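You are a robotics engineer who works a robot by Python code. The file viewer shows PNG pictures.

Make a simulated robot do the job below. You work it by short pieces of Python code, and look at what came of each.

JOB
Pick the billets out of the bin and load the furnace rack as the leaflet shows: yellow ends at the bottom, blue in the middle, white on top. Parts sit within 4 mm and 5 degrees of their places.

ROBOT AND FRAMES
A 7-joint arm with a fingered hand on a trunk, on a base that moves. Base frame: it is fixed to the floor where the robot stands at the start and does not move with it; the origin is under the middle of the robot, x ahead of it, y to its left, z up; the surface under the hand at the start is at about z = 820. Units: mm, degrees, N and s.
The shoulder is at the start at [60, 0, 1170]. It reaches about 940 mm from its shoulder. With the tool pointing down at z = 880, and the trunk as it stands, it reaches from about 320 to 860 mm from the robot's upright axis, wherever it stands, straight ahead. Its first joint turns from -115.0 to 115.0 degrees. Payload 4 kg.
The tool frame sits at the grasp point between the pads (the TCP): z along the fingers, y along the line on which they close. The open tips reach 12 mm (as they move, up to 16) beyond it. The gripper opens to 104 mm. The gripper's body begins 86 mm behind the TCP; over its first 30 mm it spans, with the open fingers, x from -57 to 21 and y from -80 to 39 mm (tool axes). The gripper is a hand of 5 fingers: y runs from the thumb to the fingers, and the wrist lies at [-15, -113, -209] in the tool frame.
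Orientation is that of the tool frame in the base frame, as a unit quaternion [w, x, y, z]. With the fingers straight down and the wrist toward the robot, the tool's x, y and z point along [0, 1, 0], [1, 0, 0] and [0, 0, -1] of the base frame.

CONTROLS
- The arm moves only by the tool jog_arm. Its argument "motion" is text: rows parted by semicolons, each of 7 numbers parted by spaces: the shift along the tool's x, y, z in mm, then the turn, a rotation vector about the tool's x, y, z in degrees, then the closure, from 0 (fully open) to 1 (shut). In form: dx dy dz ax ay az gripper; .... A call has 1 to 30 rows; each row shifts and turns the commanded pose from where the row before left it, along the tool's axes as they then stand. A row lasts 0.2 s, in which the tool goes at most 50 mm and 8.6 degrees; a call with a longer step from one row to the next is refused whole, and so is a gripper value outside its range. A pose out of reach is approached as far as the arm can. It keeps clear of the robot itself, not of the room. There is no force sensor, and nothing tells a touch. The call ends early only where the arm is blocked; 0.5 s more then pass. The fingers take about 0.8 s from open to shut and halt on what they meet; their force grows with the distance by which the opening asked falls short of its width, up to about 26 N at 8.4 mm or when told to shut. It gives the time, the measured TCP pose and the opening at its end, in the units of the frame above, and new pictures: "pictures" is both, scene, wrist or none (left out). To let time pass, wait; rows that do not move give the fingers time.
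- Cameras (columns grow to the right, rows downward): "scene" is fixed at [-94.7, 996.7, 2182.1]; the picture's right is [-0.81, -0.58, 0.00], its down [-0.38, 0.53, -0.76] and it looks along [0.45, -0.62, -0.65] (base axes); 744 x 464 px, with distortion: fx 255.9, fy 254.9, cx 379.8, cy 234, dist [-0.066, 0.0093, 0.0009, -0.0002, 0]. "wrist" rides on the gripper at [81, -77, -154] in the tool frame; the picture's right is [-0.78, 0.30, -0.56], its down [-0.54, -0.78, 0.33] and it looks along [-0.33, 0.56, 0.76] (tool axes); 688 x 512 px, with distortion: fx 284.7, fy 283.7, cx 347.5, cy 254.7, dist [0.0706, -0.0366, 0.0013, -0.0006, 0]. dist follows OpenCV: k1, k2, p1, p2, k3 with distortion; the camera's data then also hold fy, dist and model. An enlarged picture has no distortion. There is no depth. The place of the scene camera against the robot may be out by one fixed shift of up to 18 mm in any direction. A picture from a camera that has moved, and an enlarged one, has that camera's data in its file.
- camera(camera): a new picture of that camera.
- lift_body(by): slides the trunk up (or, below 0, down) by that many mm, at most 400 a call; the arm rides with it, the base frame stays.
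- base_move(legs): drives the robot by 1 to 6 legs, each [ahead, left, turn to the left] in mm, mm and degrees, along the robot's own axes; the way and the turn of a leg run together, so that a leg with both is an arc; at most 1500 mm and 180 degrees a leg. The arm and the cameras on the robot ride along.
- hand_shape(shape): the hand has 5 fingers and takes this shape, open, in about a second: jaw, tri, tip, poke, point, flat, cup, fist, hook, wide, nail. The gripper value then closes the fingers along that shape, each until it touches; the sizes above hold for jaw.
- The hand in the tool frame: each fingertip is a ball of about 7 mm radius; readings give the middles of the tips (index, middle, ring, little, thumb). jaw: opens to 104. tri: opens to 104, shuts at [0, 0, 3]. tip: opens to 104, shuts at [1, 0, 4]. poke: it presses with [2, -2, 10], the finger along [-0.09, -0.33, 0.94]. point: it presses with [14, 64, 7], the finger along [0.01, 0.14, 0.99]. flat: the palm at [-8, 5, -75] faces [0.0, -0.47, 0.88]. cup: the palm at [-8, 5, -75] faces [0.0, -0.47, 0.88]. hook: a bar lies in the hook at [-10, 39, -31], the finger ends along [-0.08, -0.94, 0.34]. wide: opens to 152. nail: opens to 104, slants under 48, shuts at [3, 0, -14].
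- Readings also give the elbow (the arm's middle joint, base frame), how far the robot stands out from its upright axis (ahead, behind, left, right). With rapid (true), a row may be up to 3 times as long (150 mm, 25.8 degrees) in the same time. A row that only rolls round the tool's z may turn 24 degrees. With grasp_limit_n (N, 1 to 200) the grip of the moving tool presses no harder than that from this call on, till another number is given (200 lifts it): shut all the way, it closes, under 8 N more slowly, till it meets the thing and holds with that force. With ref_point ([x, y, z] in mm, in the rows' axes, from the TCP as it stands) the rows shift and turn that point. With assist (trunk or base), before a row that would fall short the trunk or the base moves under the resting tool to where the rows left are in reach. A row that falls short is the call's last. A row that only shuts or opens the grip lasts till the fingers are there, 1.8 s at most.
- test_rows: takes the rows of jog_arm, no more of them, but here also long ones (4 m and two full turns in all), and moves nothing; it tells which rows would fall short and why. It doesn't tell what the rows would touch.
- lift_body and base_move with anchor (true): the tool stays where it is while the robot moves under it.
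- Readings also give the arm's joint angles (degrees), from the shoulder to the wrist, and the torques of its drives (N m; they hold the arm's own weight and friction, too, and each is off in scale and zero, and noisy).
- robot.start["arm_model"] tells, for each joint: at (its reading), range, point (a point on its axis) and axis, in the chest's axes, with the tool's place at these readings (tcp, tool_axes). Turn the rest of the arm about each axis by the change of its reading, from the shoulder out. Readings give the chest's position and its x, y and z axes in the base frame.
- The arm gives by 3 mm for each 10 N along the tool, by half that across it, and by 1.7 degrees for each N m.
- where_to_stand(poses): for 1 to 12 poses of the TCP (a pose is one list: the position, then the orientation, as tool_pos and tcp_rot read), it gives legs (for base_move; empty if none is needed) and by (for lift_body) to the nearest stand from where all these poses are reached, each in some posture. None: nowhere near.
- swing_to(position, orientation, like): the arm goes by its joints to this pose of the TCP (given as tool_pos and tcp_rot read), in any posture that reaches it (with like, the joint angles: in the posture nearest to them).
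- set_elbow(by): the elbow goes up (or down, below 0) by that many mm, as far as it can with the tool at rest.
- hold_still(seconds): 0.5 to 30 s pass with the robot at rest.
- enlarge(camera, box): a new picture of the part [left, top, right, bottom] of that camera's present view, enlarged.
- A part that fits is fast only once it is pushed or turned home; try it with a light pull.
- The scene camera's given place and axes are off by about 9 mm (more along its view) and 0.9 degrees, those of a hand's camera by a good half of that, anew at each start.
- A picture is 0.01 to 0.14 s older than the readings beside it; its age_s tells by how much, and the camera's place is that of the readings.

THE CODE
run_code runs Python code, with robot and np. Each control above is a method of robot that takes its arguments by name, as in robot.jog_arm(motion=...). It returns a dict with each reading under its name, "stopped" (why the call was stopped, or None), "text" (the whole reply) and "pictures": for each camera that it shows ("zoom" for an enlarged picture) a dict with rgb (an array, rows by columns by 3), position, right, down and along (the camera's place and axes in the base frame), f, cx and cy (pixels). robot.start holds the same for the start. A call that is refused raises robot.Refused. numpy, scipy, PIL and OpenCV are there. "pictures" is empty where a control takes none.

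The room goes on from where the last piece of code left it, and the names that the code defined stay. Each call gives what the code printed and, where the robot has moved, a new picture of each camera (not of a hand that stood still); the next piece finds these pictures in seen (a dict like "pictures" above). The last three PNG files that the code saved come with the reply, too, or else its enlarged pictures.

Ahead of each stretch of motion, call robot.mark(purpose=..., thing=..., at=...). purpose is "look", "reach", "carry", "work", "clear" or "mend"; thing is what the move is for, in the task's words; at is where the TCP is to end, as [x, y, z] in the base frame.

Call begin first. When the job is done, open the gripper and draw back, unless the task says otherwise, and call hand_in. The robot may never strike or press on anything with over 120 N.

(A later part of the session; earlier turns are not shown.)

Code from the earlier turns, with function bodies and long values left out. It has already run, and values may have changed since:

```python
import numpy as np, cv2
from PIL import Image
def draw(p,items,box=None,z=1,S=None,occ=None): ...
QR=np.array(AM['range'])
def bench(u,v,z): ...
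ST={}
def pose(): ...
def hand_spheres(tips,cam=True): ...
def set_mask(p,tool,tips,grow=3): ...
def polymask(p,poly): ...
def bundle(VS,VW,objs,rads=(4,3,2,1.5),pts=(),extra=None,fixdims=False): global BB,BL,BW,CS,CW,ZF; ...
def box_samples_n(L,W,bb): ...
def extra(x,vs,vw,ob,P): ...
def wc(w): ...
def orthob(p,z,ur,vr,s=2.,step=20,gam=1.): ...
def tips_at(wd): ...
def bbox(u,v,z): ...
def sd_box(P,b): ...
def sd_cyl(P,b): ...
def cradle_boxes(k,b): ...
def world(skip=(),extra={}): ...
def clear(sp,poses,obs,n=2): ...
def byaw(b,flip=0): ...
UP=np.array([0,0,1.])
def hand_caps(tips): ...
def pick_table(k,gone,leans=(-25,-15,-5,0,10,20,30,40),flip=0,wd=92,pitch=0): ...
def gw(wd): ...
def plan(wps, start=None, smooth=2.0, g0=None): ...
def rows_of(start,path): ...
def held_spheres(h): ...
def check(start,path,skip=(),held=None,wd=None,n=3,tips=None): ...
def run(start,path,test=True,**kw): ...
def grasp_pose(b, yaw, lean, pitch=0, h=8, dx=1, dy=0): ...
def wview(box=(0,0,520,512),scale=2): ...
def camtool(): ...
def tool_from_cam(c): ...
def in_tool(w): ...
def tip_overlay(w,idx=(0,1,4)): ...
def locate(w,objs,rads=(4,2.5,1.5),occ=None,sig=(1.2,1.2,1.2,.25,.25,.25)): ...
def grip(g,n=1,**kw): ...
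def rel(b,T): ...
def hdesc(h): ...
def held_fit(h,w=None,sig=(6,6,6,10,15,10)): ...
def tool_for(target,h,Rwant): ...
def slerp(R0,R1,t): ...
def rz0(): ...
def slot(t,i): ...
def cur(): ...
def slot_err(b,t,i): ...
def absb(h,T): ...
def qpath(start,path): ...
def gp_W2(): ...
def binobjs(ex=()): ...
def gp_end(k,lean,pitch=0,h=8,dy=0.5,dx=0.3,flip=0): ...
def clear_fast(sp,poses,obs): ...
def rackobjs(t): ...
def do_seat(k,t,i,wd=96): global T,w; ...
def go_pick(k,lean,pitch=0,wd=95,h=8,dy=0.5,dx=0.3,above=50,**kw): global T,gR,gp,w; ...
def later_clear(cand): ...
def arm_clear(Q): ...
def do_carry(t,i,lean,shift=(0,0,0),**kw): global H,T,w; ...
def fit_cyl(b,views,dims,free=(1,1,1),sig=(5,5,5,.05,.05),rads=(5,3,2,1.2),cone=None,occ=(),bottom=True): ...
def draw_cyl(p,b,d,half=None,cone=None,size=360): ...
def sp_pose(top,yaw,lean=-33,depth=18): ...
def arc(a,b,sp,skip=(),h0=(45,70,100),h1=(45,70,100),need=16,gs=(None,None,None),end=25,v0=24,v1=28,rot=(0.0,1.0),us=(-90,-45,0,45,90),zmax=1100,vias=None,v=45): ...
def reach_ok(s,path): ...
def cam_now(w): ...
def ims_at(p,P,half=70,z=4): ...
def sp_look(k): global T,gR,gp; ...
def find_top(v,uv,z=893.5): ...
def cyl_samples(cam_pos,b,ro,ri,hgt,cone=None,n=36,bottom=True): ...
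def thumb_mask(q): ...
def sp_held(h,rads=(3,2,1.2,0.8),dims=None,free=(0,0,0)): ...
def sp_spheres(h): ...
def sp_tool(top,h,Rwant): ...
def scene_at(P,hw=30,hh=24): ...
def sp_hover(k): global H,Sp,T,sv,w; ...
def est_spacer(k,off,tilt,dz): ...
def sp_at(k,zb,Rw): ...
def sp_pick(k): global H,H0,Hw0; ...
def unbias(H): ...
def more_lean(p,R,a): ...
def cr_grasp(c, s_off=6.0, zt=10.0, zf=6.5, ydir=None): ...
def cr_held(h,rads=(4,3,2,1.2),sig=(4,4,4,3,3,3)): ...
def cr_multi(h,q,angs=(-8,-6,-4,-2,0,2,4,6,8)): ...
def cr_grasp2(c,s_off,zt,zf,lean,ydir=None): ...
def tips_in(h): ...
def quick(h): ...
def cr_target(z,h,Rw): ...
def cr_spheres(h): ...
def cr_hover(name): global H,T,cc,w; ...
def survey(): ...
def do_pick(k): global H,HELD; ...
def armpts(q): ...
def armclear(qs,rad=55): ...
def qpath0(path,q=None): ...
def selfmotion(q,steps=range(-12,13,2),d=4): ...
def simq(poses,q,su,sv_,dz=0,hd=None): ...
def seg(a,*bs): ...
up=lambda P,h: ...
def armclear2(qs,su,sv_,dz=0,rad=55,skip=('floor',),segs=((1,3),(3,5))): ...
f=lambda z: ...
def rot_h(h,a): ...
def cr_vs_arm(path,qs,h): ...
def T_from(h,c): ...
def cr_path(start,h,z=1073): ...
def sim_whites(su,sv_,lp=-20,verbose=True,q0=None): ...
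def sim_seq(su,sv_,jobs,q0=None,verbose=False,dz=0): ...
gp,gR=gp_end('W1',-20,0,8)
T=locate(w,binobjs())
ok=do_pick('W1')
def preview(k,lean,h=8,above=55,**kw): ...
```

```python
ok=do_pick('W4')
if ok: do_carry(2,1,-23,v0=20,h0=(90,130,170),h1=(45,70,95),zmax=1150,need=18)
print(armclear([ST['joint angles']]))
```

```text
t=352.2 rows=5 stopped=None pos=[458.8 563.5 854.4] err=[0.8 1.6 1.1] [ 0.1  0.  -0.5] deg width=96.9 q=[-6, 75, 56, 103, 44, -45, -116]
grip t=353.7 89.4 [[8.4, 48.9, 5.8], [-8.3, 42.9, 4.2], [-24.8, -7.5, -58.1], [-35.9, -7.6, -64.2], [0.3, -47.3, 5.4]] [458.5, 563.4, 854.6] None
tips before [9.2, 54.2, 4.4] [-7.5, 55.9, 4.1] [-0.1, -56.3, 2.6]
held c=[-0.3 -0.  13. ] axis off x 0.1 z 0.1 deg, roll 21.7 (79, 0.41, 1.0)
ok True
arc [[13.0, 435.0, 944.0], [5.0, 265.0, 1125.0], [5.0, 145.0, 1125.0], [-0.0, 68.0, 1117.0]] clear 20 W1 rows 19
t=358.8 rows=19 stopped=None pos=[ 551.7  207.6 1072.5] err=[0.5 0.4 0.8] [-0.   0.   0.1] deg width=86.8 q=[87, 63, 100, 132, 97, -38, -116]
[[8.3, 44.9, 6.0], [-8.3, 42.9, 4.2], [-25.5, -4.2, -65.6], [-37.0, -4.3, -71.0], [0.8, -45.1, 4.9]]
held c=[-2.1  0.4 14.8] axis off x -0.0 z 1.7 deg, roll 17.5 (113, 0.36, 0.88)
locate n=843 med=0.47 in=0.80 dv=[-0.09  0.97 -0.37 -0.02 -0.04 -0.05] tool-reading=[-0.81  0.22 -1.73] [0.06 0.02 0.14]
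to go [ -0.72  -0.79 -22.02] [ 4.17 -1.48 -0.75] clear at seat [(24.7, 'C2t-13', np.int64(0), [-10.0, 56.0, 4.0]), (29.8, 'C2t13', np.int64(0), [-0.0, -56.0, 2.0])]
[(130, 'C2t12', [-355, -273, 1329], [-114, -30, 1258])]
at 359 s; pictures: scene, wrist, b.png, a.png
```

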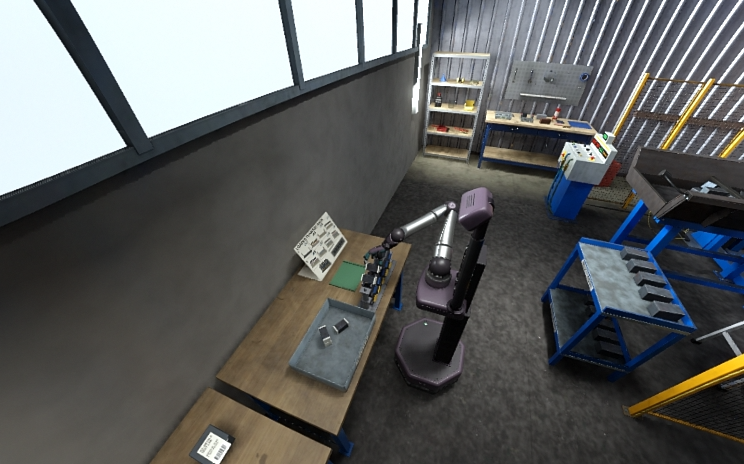

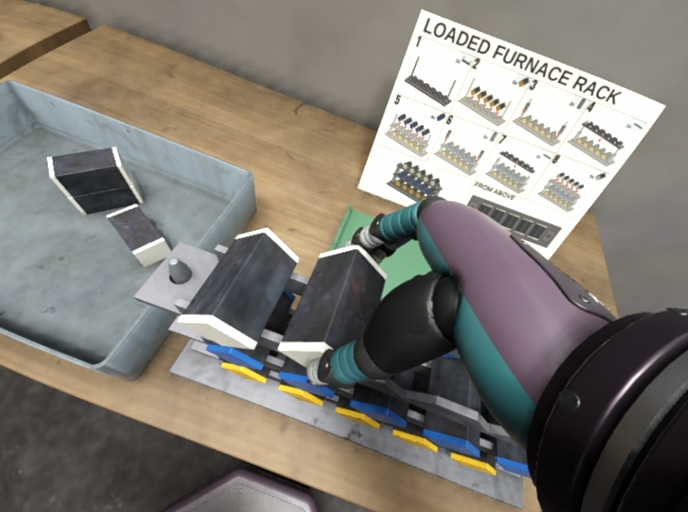

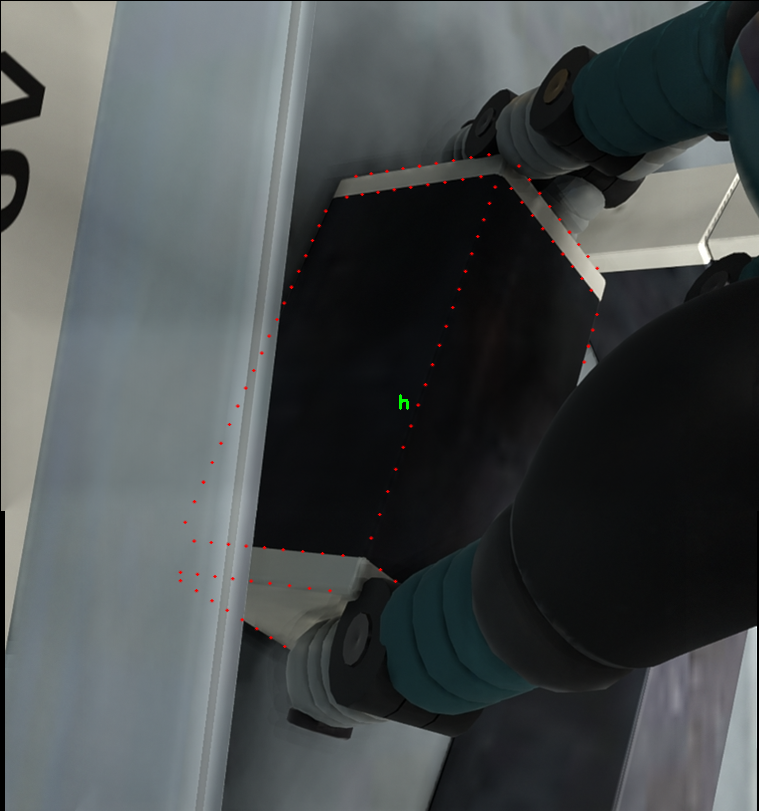

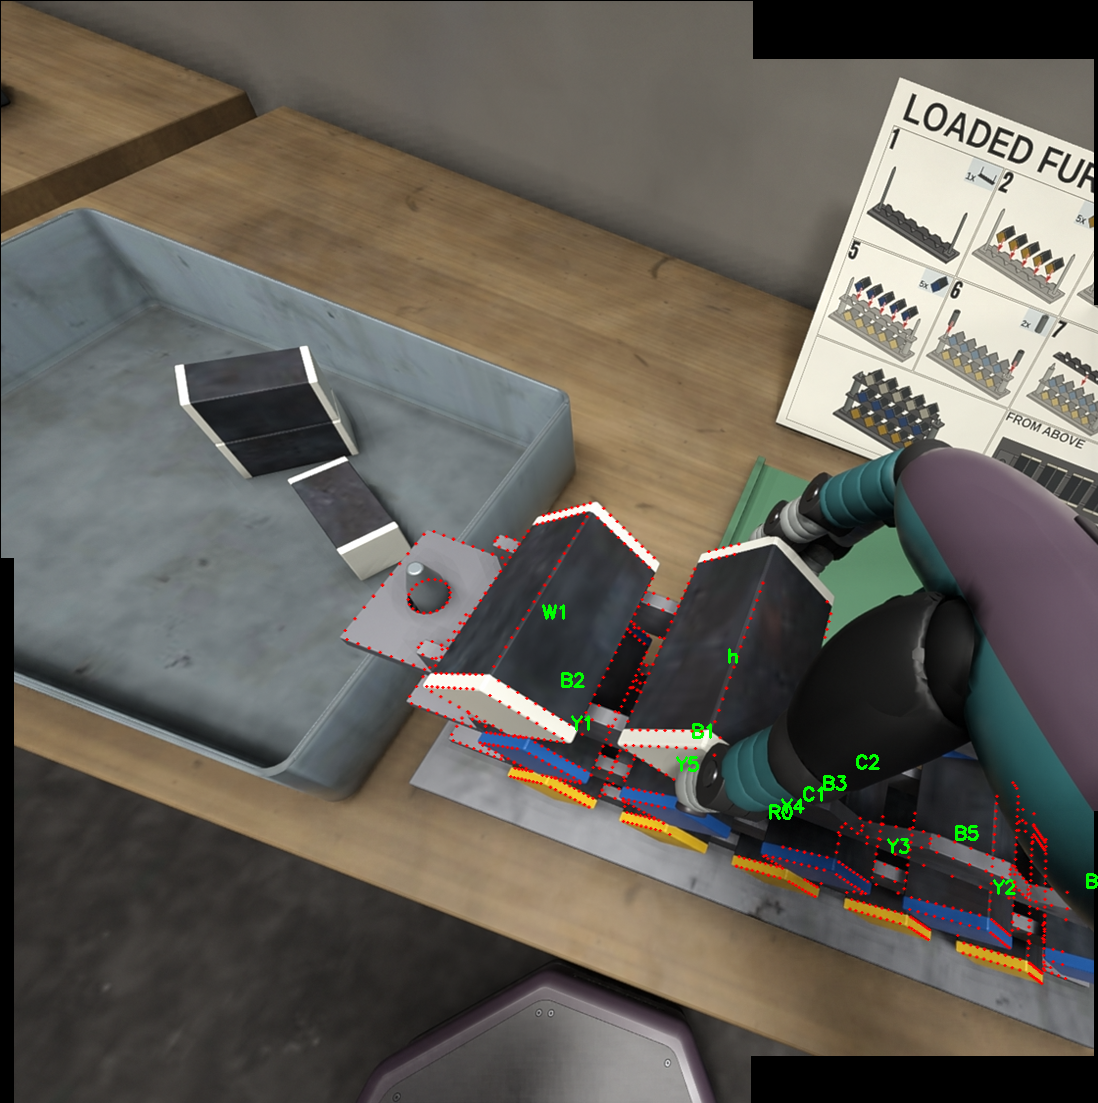

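```python
do_seat('W4',2,1); survey()
for l in (20,24,27): preview('W5',l,10); pick_table('W5',[],leans=(l,))
```

```text
t=360.0 rows=5 stopped=None pos=[ 550.7  208.1 1051.2] err=[0.3 1.2 3.4] [-0.1 -0.2 -0.1] deg width=86.9 q=[88, 66, 94, 135, 89, -32, -112]
grip t=361.7 92.5 [[6.1, 50.2, 5.7], [-9.5, 48.8, 4.3], [-25.5, -4.2, -65.6], [-37.0, -4.3, -71.0], [-0.2, -49.8, 4.2]] [550.8, 207.3, 1049.2] None
locate n=720 med=0.54 in=0.74 dv=[ 0.57 -0.73 -0.53 -0.15 -0.1  -0.13] tool-reading=[ 1.06 -0.15 -0.78] [-0.03  0.3   0.08]
held c=[-2.1 -0.9 14. ] axis off x 0.5 z 1.9 deg, roll 18.3 (112, 0.35, 0.92)
SEATED W4 off (u,v,z)=[ 0.1 -0.4  0.3] turn=[ 0.9 -0.1  0.3]
W3 [-1.1  0.2  0. ] (52, 0.46, 0.87); W5 [-0.1 -0.1 -0. ] (159, 0.15, 0.99); W2 [ 0.1  0.1 -0. ] (110, 0.53, 0.94); 
arc [[0.0, 68.0, 1098.0], [-8.0, 145.0, 1125.0], [-3.0, 265.0, 1125.0], [84.0, 377.0, 924.0]] clear 17 W4 rows 15
True [   1.   73.   53.   99.   48.  -37. -120.    0.] step 11.0 margin 18.0 (27, 'postL', [-37, 28, 1268], [-21, 305, 1055])
W5 yaw 78 20:13 W2
arc [[0.0, 68.0, 1098.0], [-8.0, 145.0, 1125.0], [-4.0, 265.0, 1125.0], [83.0, 378.0, 923.0]] clear 17 W4 rows 15
True [  -1.   73.   51.  100.   44.  -40. -116.    0.] step 12.0 margin 18.0 (32, 'postL', [-39, 42, 1273], [-34, 312, 1050])
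W5 yaw 78 24:14 W2
arc [[0.0, 68.0, 1098.0], [-8.0, 145.0, 1125.0], [-4.0, 265.0, 1125.0], [82.0, 378.0, 923.0]] clear 17 W4 rows 15
True [  -3.   72.   50.  100.   42.  -43. -114.    0.] step 12.0 margin 18.0 (36, 'postL', [-40, 53, 1276], [-43, 317, 1046])
W5 yaw 78 27:15 W2
at 362 s; pictures: scene, wrist, a.png
```

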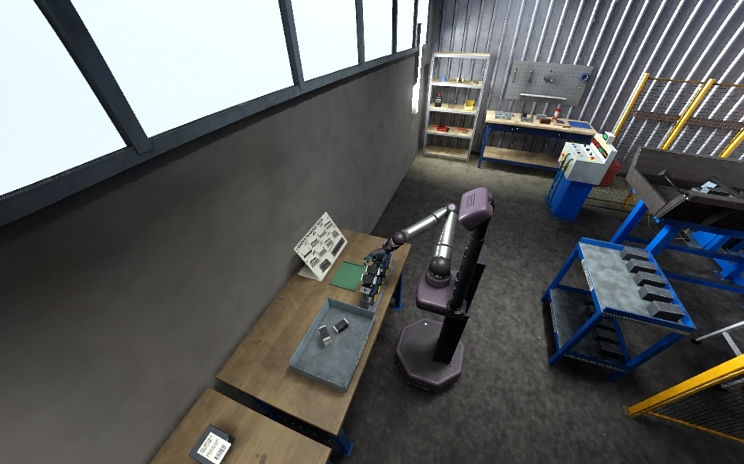

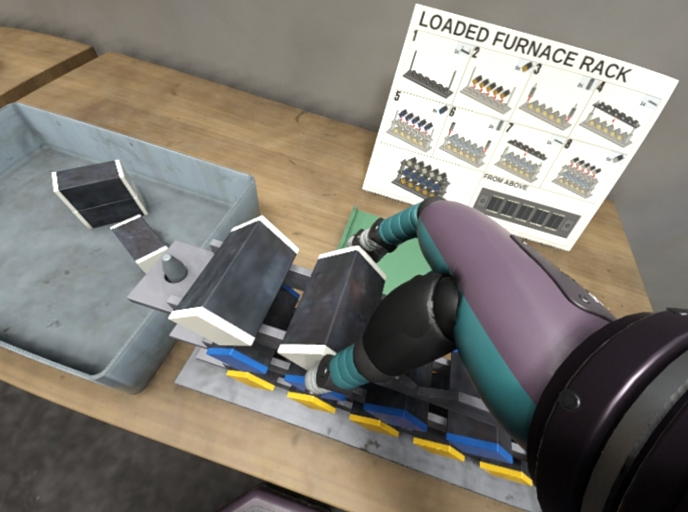

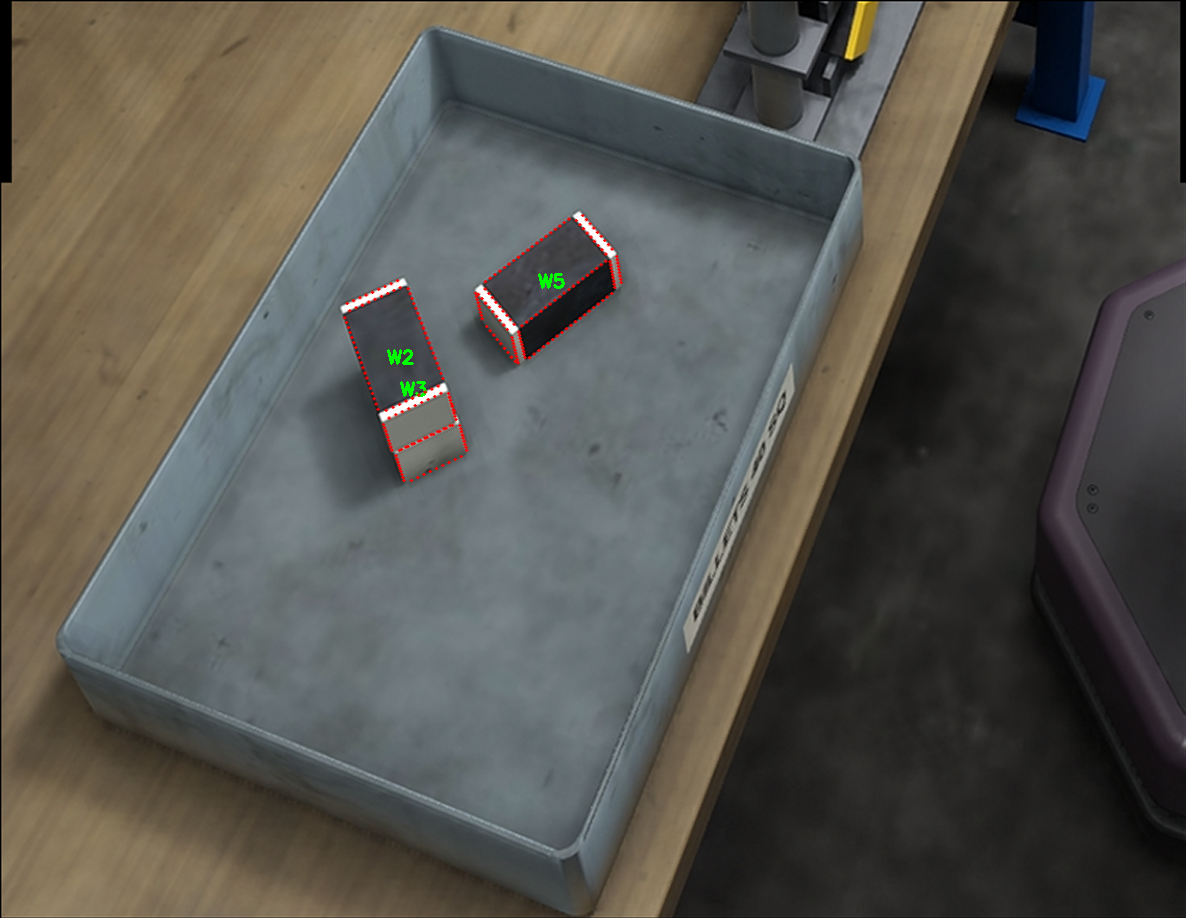

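```python
r=grip(gw(100),2)
w=wview(); ob=rackobjs(2); T=locate(w,ob,occ={k:b for k,b in ob.items() if 'S' not in b})
H3,q=held_fit(rel(slot(2,1),T)); print(slot_err(absb(H3,T),2,1)); Image.fromarray(draw(q,{'h':H3})).save('a.png')
```

```text
grip t=362.9 96.7 [[8.8, 57.6, 2.6], [-8.7, 58.3, 4.0], [-24.7, -5.9, -55.7], [-36.1, -8.1, -62.3], [0.4, -58.1, 2.4]] [550.2, 207.3, 1048.5] None
locate n=829 med=0.49 in=0.78 dv=[ 0.76  0.04 -0.71  0.05 -0.1  -0.07] tool-reading=[-0.2  -0.25 -1.03] [-0.02  0.22  0.08]
held c=[-1.9  1.1 13.4] axis off x 0.5 z 1.9 deg, roll 18.3 (114, 0.37, 0.91)
off (u,v,z)=[ 0.2 -0.2  0. ] turn=[ 0.8 -0.1  0.4]
at 363 s; pictures: scene, wrist, a.png
```

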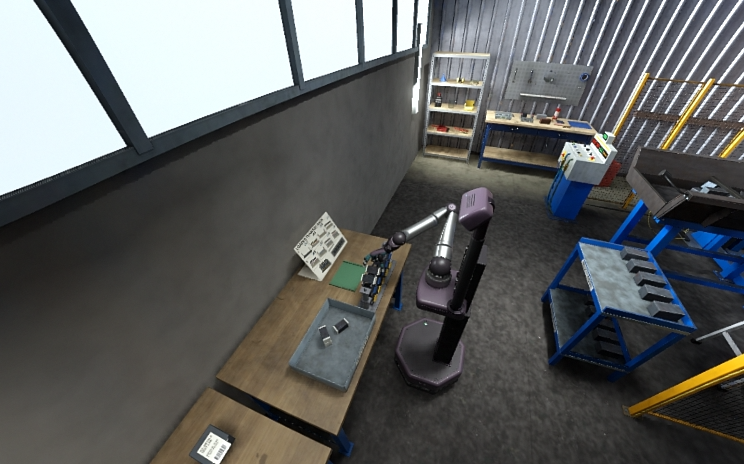

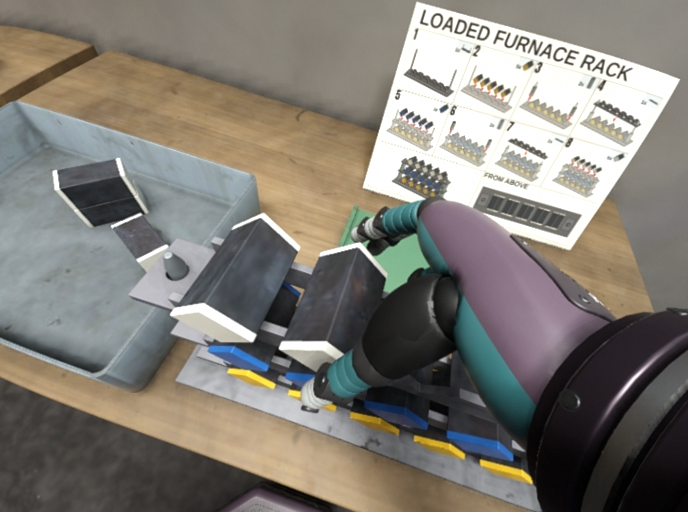

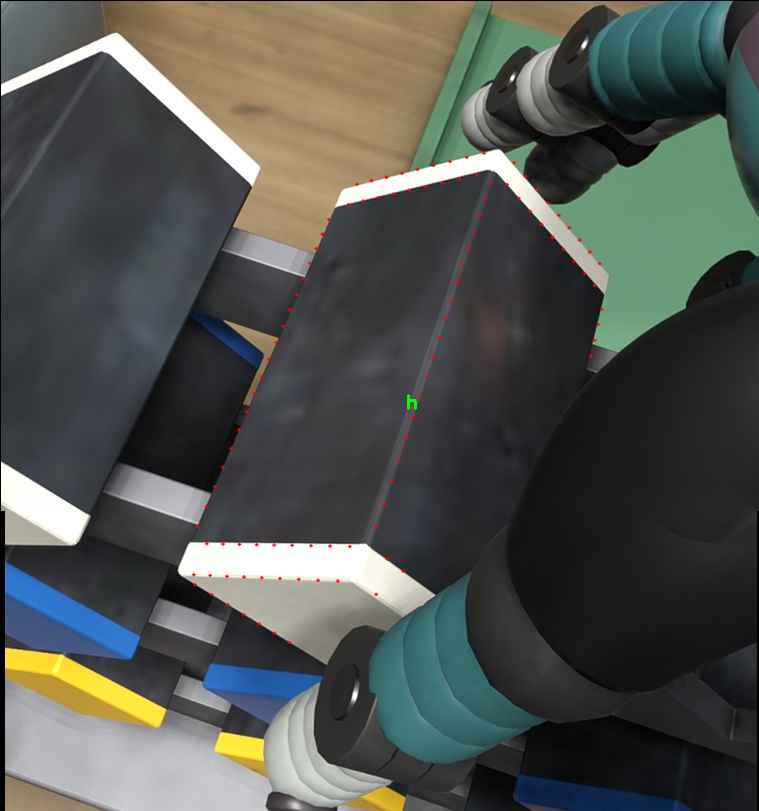

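```python
go_pick('W5',23,h=11.5,above=58,zmax=1150)
print(armclear([ST['joint angles']]))
qs=qpath0([(gp+UP*25,gR,0),(gp,gR,0)]); print(armclear(qs))
```

```text
arc [[-1.0, 68.0, 1122.0], [36.0, 145.0, 1100.0], [36.0, 265.0, 1100.0], [83.0, 378.0, 928.0]] clear 24 W1 rows 16
[(3.4, 'W4', 0, [8.0, 53.0, -10.0]), (20.2, 'W2', 15, [-10.0, 56.0, 4.0]), (23.2, 'W1', 6, [-0.0, -56.0, 2.0])]
t=367.3 rows=16 stopped=None pos=[544.3 528.3 915.2] err=[2.7 0.4 2.5] [-0.2 -0.4 -0.2] deg width=96.1 q=[4, 67, 59, 102, 56, -41, -126]
locate n=372 med=0.44 in=0.83 dv=[-0.65  0.02 -1.55 -0.11 -0.1   0.1 ] tool-reading=[-1.4  -1.52 -1.63] [-0.04  0.29 -0.11]
W5 refit moved [-0.1 -0.1  0.3] (159, 0.34, 0.99)
clear [(3.7, 'W5', np.int64(0), [8.0, 51.0, -14.0]), (13.2, 'W2', np.int64(0), [-10.0, 63.0, -42.0]), (14.8, 'W3', np.int64(0), [-10.0, 59.0, -9.0]), (36.1, 'wN', np.int64(0), [84.0, -82.0, -161.0])]
[(70, 'C2e1', [-52, 18, 1305], [-31, 311, 1114])]
[(47, 'postL', [-41, 22, 1277], [-31, 310, 1078]), (28, 'postL', [-35, 25, 1256], [-31, 310, 1053])]
at 367 s; pictures: scene, wrist, b.png
```

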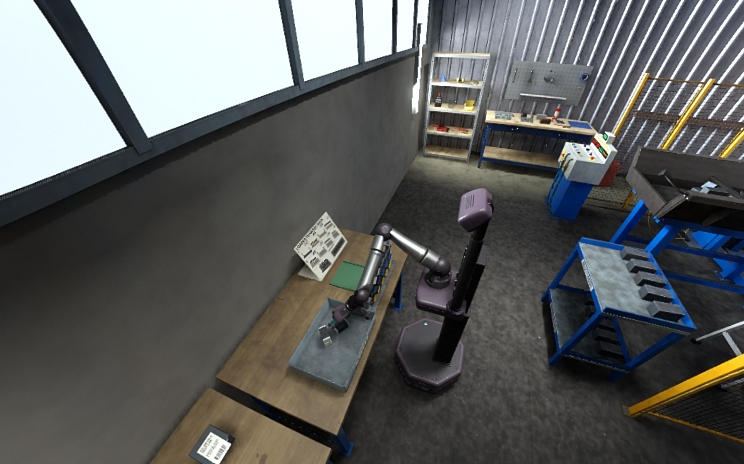

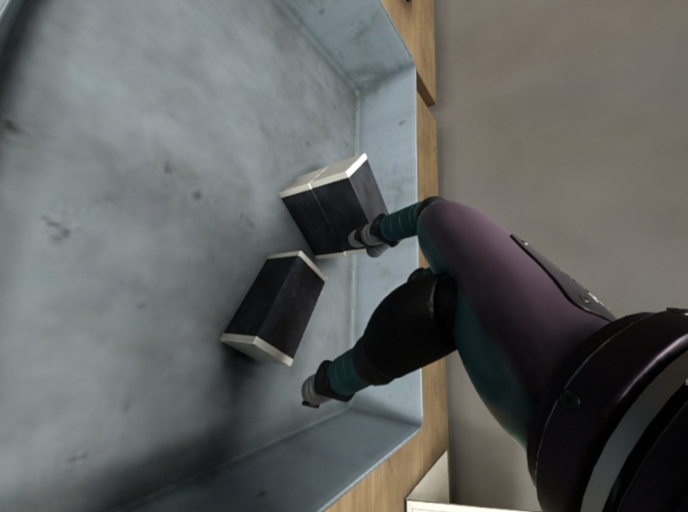

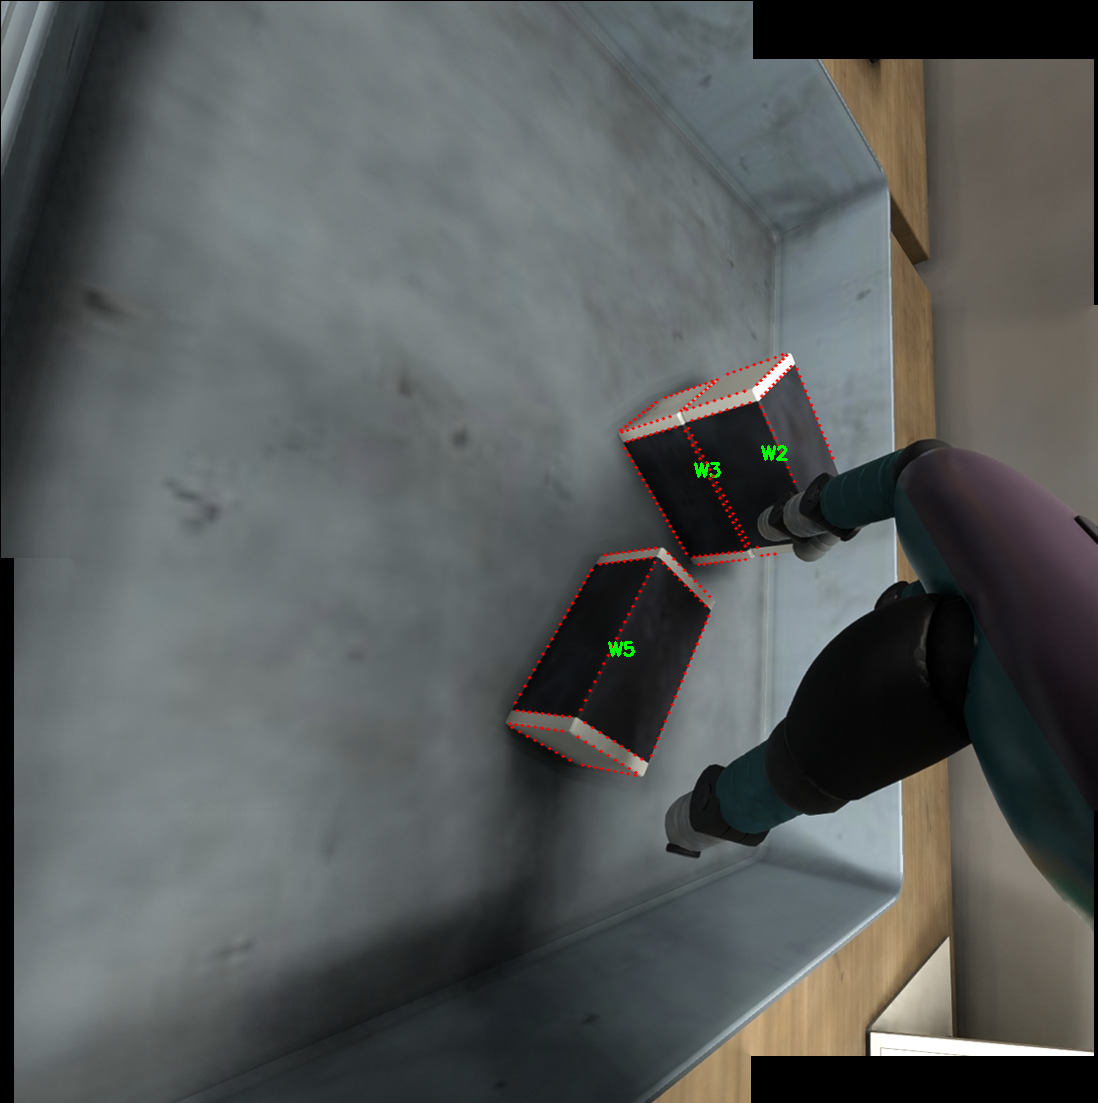

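```python
ok=do_pick('W5')
if ok: do_carry(2,2,-22,v0=20,h0=(90,130,170),h1=(45,70,95),zmax=1150,need=18)
print(armclear([ST['joint angles']]))
```

```text
t=368.7 rows=5 stopped=None pos=[542.3 529.6 854.4] err=[ 0.7  1.7 -0.3] [0.2 0.  0.3] deg width=96.1 q=[3, 76, 56, 100, 45, -42, -121]
grip t=370.1 80.9 [[8.3, 46.4, 7.1], [-9.0, 43.0, 4.0], [-24.0, -7.9, -57.5], [-36.2, -8.0, -63.8], [0.1, -46.0, 3.5]] [541.0, 528.7, 856.4] None
tips before [7.9, 55.1, 3.6] [-8.7, 55.6, 3.9] [0.9, -56.3, 2.6]
held c=[-1.6  0.  14. ] axis off x -0.2 z 0.1 deg, roll 22.9 (112, 0.23, 0.97)
ok True
arc [[82.0, 378.0, 985.0], [90.0, 265.0, 1150.0], [86.0, 145.0, 1150.0], [0.0, -3.0, 1093.0]] clear 18 W4 rows 21
t=375.0 rows=21 stopped=None pos=[ 573.4  138.8 1072.8] err=[ 1.6 -0.5 -0.4] [ 0.2 -0.1  0.2] deg width=79.5 q=[97, 63, 97, 128, 113, -36, -142]
[[8.3, 46.4, 7.1], [-9.7, 43.7, 3.3], [-24.9, -4.2, -66.1], [-36.9, -6.3, -69.7], [-1.0, -44.5, 2.9]]
held c=[-4.1  1.2 16.1] axis off x -0.0 z 0.2 deg, roll 18.3 (112, 0.33, 0.95)
locate n=1059 med=0.45 in=0.81 dv=[-0.44  1.41  0.6   0.11 -0.14 -0.12] tool-reading=[-0.05 -0.44 -2.27] [0.15 0.1  0.13]
to go [ -2.42   1.6  -19.62] [ 4.23  0.18 -0.54] clear at seat [(25.3, 'C2t-12', np.int64(0), [-10.0, 56.0, 4.0]), (30.2, 'C2u-12', np.int64(0), [-10.0, 56.0, 4.0])]
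[(131, 'C2t11', [-411, -272, 1327], [-113, -101, 1259])]
at 375 s; pictures: scene, wrist, b.png, a.png
```

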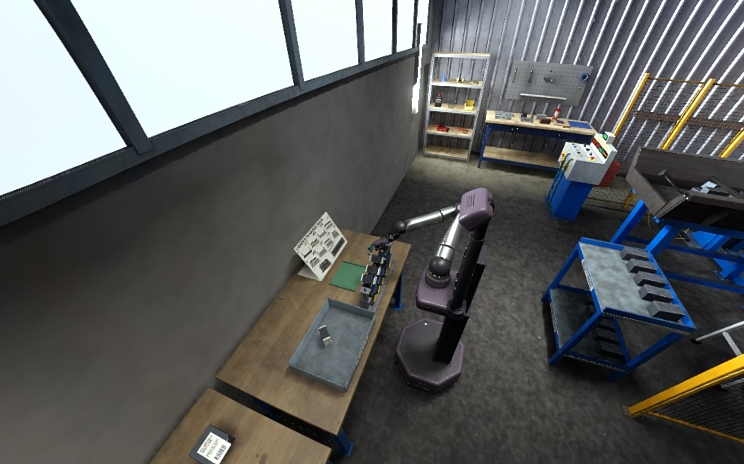

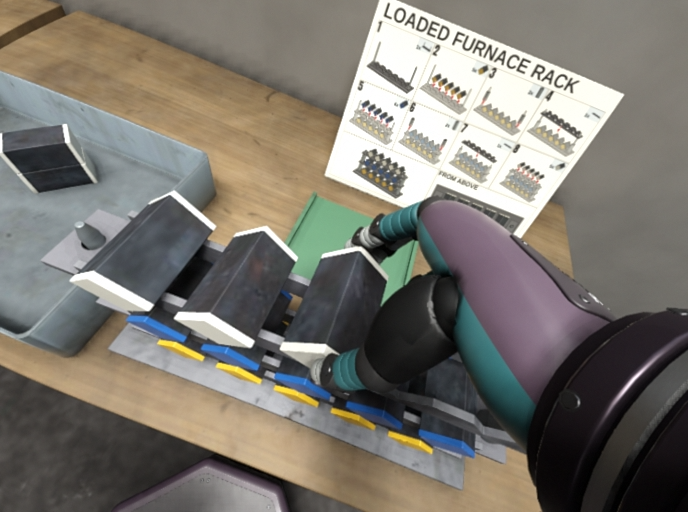

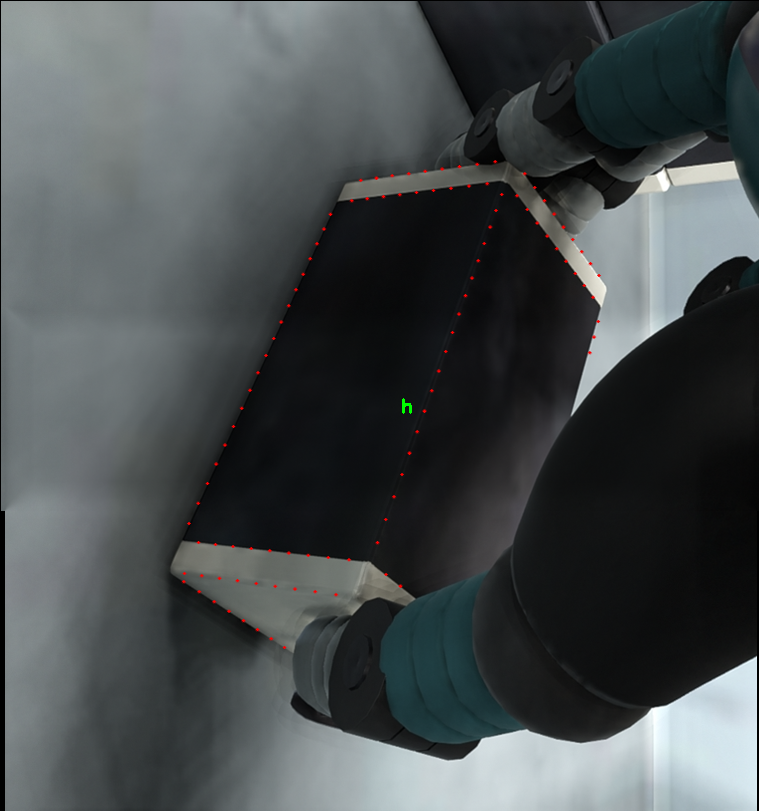

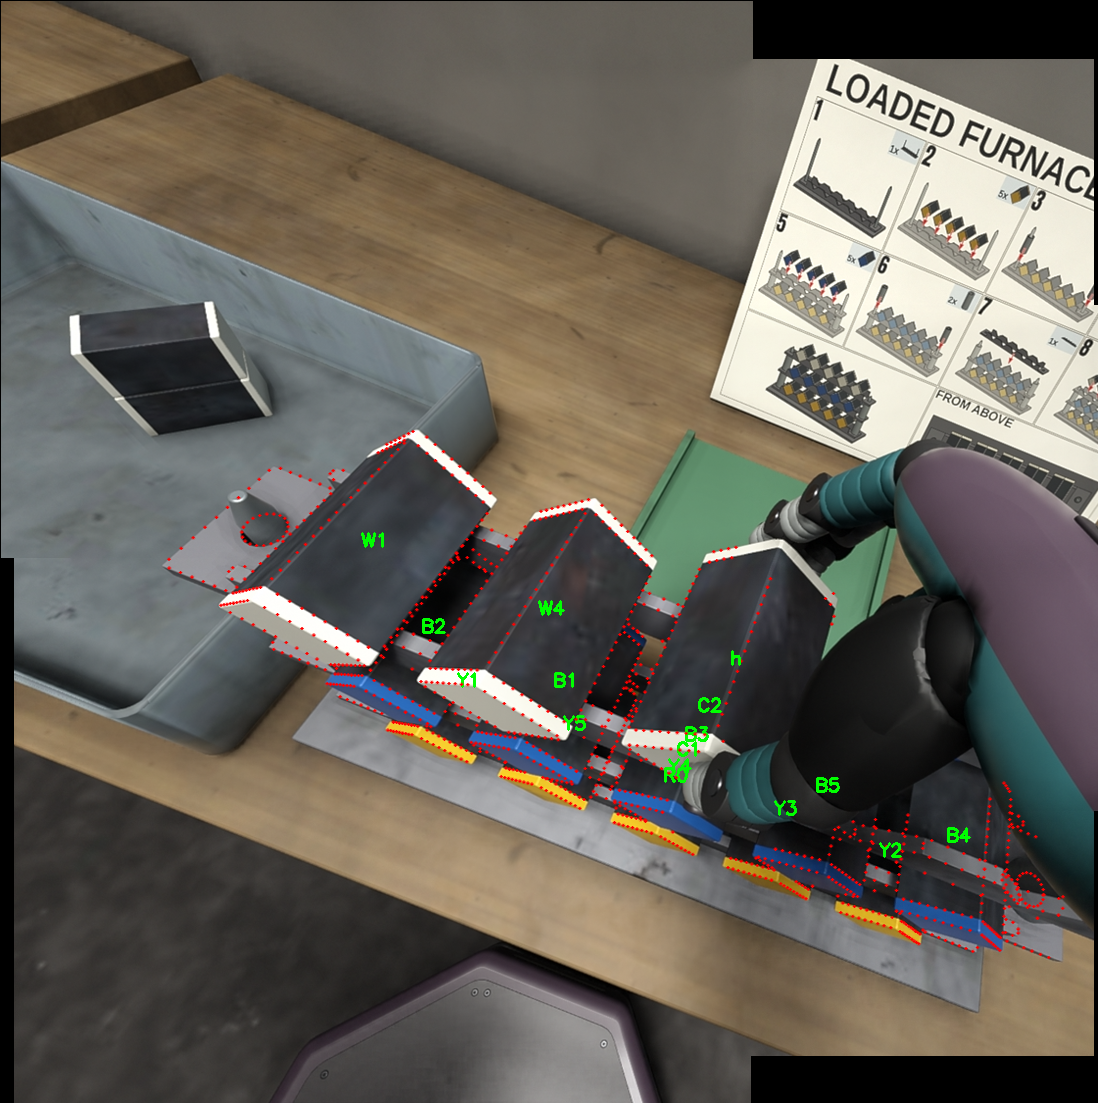

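```python
do_seat('W5',2,2,wd=99); survey()
for l in (-20,-15,-10): preview('W2',l,8)
```

```text
t=376.1 rows=4 stopped=None pos=[ 570.8  137.2 1052.4] err=[ 0.2 -2.   2.5] [ 0.1  0.1 -0.1] deg width=79.4 q=[97, 67, 93, 128, 112, -34, -142]
grip t=378.5 101.1 [[9.3, 56.3, 2.4], [-8.7, 58.0, 3.3], [-25.4, -6.7, -55.6], [-36.2, -8.5, -62.5], [0.2, -58.3, 1.5]] [570.5, 141.9, 1049.8] None
locate n=932 med=0.51 in=0.80 dv=[ 1.08  1.26 -1.07  0.11 -0.07 -0.07] tool-reading=[-0.71 -0.95 -1.  ] [0.1  0.14 0.09]
held c=[-5.2  1.  13.1] axis off x 0.4 z 0.1 deg, roll 19.0 (110, 0.35, 0.99)
SEATED W5 off (u,v,z)=[-0.5 -0.3  0.1] turn=[0.9 0.1 0.4]
W3 [-1.   0.2  0. ] (49, 0.45, 0.71); W2 [ 0.1  0.1 -0. ] (110, 0.53, 0.95); 
arc [[-1.0, -1.0, 1099.0], [59.0, 145.0, 1125.0], [59.0, 265.0, 1125.0], [134.0, 464.0, 962.0]] clear 16 W5 rows 17
True [-28.  72.  41.  68.  86. -68. -33.   0.] step 18.0 margin 15.0 (87, 'W2', [-81, 195, 1275], [-7, 478, 1084])
arc [[-1.0, -1.0, 1099.0], [59.0, 145.0, 1125.0], [59.0, 265.0, 1125.0], [135.0, 465.0, 963.0]] clear 16 W5 rows 17
True [-30.  73.  42.  63.  91. -71. -41.   0.] step 18.0 margin 15.0 (88, 'W2', [-83, 203, 1268], [5, 492, 1091])
arc [[-1.0, -1.0, 1099.0], [59.0, 145.0, 1125.0], [59.0, 265.0, 1125.0], [136.0, 466.0, 963.0]] clear 16 W5 rows 17
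True [-31.  75.  42.  57.  94. -75. -48.   0.] step 17.0 margin 15.0 (90, 'W2', [-85, 212, 1258], [18, 505, 1096])
at 379 s; pictures: scene, wrist, a.png
```

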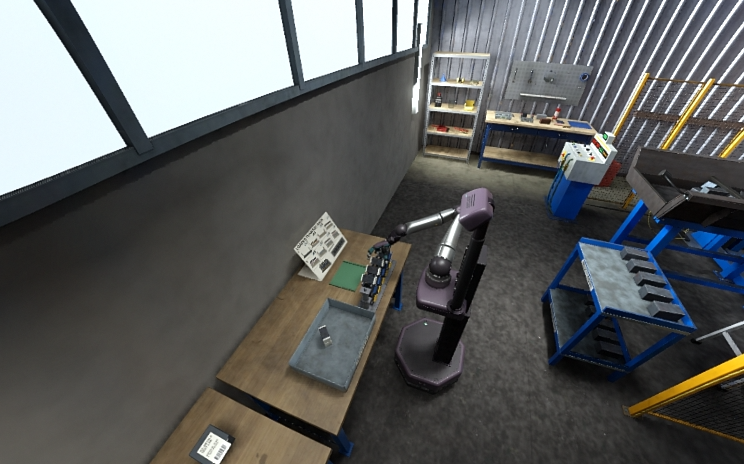

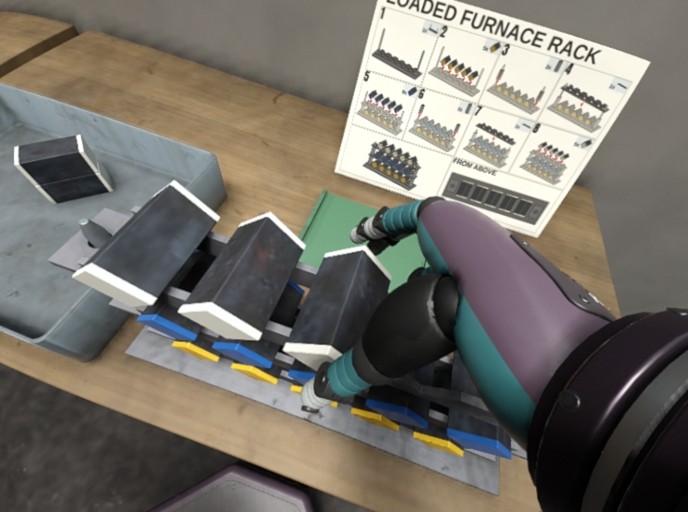

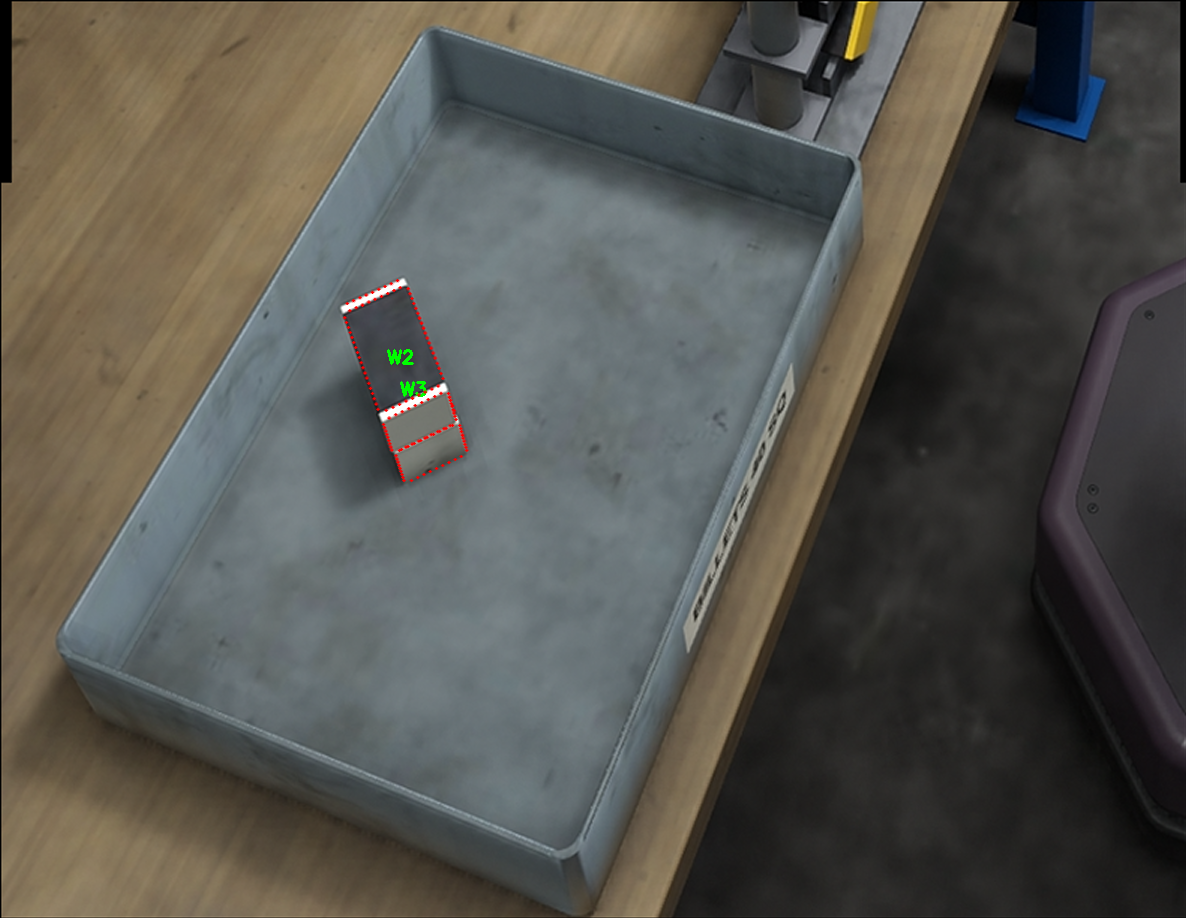

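```python
go_pick('W2',-20,h=8,above=52,zmax=1150,need=22,v=40,h0=(60,80,100))
print(armclear([ST['joint angles']]))
```

```text
arc [[-1.0, -1.0, 1109.0], [59.0, 145.0, 1100.0], [59.0, 265.0, 1100.0], [134.0, 464.0, 959.0]] clear 26 W5 rows 18
[(3.7, 'W5', 0, [8.0, 53.0, -10.0]), (26.5, 'C2t-12', 0, [-10.0, 56.0, 4.0]), (30.6, 'W1', 6, [-0.0, -56.0, 2.0])]
t=383.2 rows=18 stopped=None pos=[569.5 626.4 943.4] err=[ 3.1  0.8 -1. ] [-0.4 -0.2 -0.3] deg width=96.8 q=[-26, 67, 46, 70, 88, -72, -37]
locate n=93 med=0.44 in=0.96 dv=[ 1.19 -0.43 -0.45  0.04  0.05 -0.13] tool-reading=[-0.41 -0.41  0.22] [-0.04 -0.    0.06]
W2 refit moved [-0.1 -0.  -0. ] (76, 0.32, 0.99)
clear [(3.1, 'W2', np.int64(0), [-0.0, -53.0, -13.0]), (22.1, 'W3', np.int64(0), [-10.0, 56.0, 4.0]), (35.0, 'wF', np.int64(0), [8.0, 55.0, 3.0]), (122.4, 'wR', np.int64(0), [-45.0, 34.0, -72.0])]
[(136, 'W2', [-82, 181, 1302], [-5, 479, 1136])]
at 383 s; pictures: scene, wrist, b.png
```

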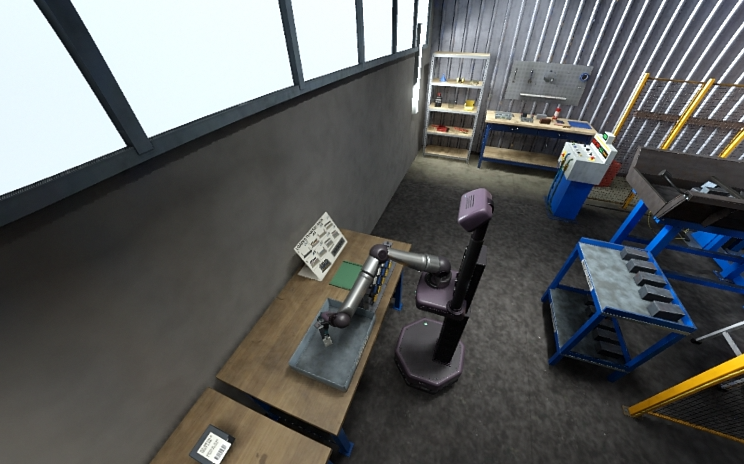

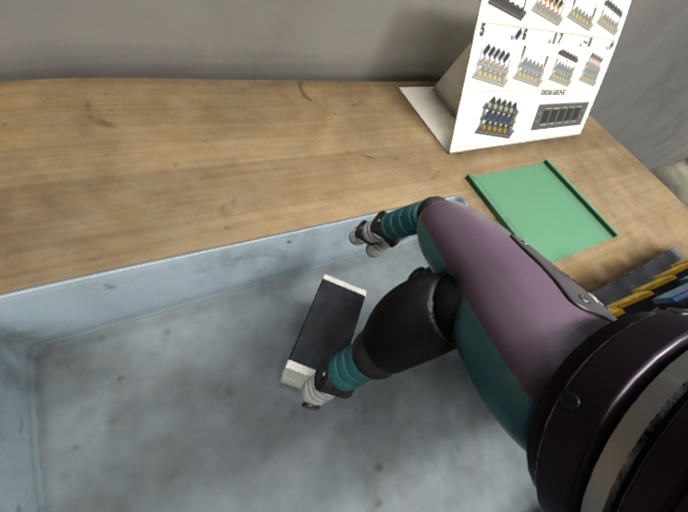

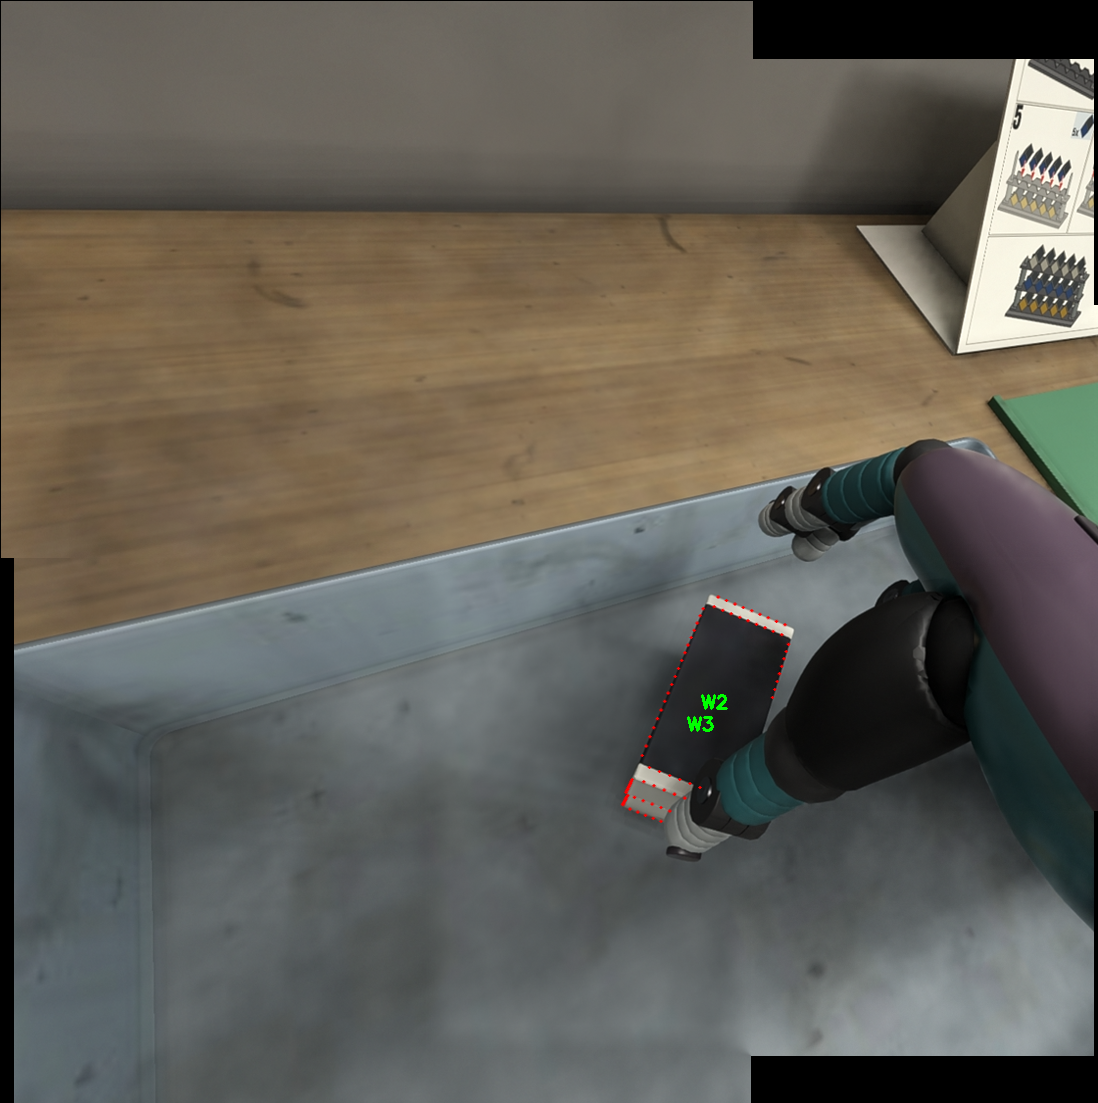

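```python
def far_vias(vt):
    return [[bench(u1,290,z1),bench(u2,vt+dv,z2)] for u1 in (100,) for z1 in (1060,1090,1120) for u2 in (30,60,90) for dv in (60,110) for z2 in (1100,1115,1130)]
ok=do_pick('W2')
if ok: do_carry(2,3,25,v0=22,h0=(50,80),h1=(45,65),need=22,vias=far_vias(-66),v=42)
print(armclear([ST['joint angles']]))
```

```text
t=384.6 rows=5 stopped=None pos=[566.9 625.2 893.1] err=[ 0.5 -0.4  0.7] [ 0.1 -0.2 -0.1] deg width=96.8 q=[-27, 72, 43, 70, 84, -69, -32]
grip t=386.6 79.6 [[9.1, 41.2, 3.9], [-7.7, 42.0, 3.6], [-25.0, -6.0, -63.3], [-36.0, -6.8, -69.2], [0.9, -47.8, 3.8]] [566.9, 625.0, 893.1] None
tips before [8.4, 56.5, 3.7] [-9.2, 55.9, 4.1] [-0.4, -56.9, 3.0]
held c=[-0.5 -1.2 12.2] axis off x -0.2 z 0.0 deg, roll -20.1 (72, 0.16, 0.99)
ok True
arc [[134.0, 464.0, 943.0], [100.0, 290.0, 1120.0], [30.0, -6.0, 1130.0], [2.0, -66.0, 1110.0]] clear 22 W1 rows 21
t=392.0 rows=21 stopped=None pos=[ 591.8   77.8 1069.7] err=[ 0.6 -1.9 -0.7] [0.3 0.  0.2] deg width=78.6 q=[69, 6, 64, 133, 97, -20, -121]
[[8.2, 40.9, 4.0], [-8.4, 41.8, 3.7], [-25.1, -4.2, -64.7], [-36.8, -5.2, -69.7], [2.0, -48.4, 3.7]]
held c=[ 0.3 -2.  12.9] axis off x -1.1 z 0.9 deg, roll -20.9 (74, 0.41, 0.86)
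locate n=1006 med=0.56 in=0.74 dv=[-1.95 -0.01  0.58 -0.04  0.08 -0.07] tool-reading=[-0.69  2.61 -1.09] [-0.09  0.03 -0.08]
to go [  0.51  -1.22 -22.11] [ 0.57 -0.43  0.98] clear at seat [(25.1, 'C2t-12', np.int64(0), [8.0, 55.0, 3.0]), (26.9, 'W5', np.int64(0), [8.0, 53.0, -10.0])]
[(104, 'W5', [-360, 4, 1516], [-113, 3, 1268])]
at 392 s; pictures: scene, wrist, b.png, a.png
```

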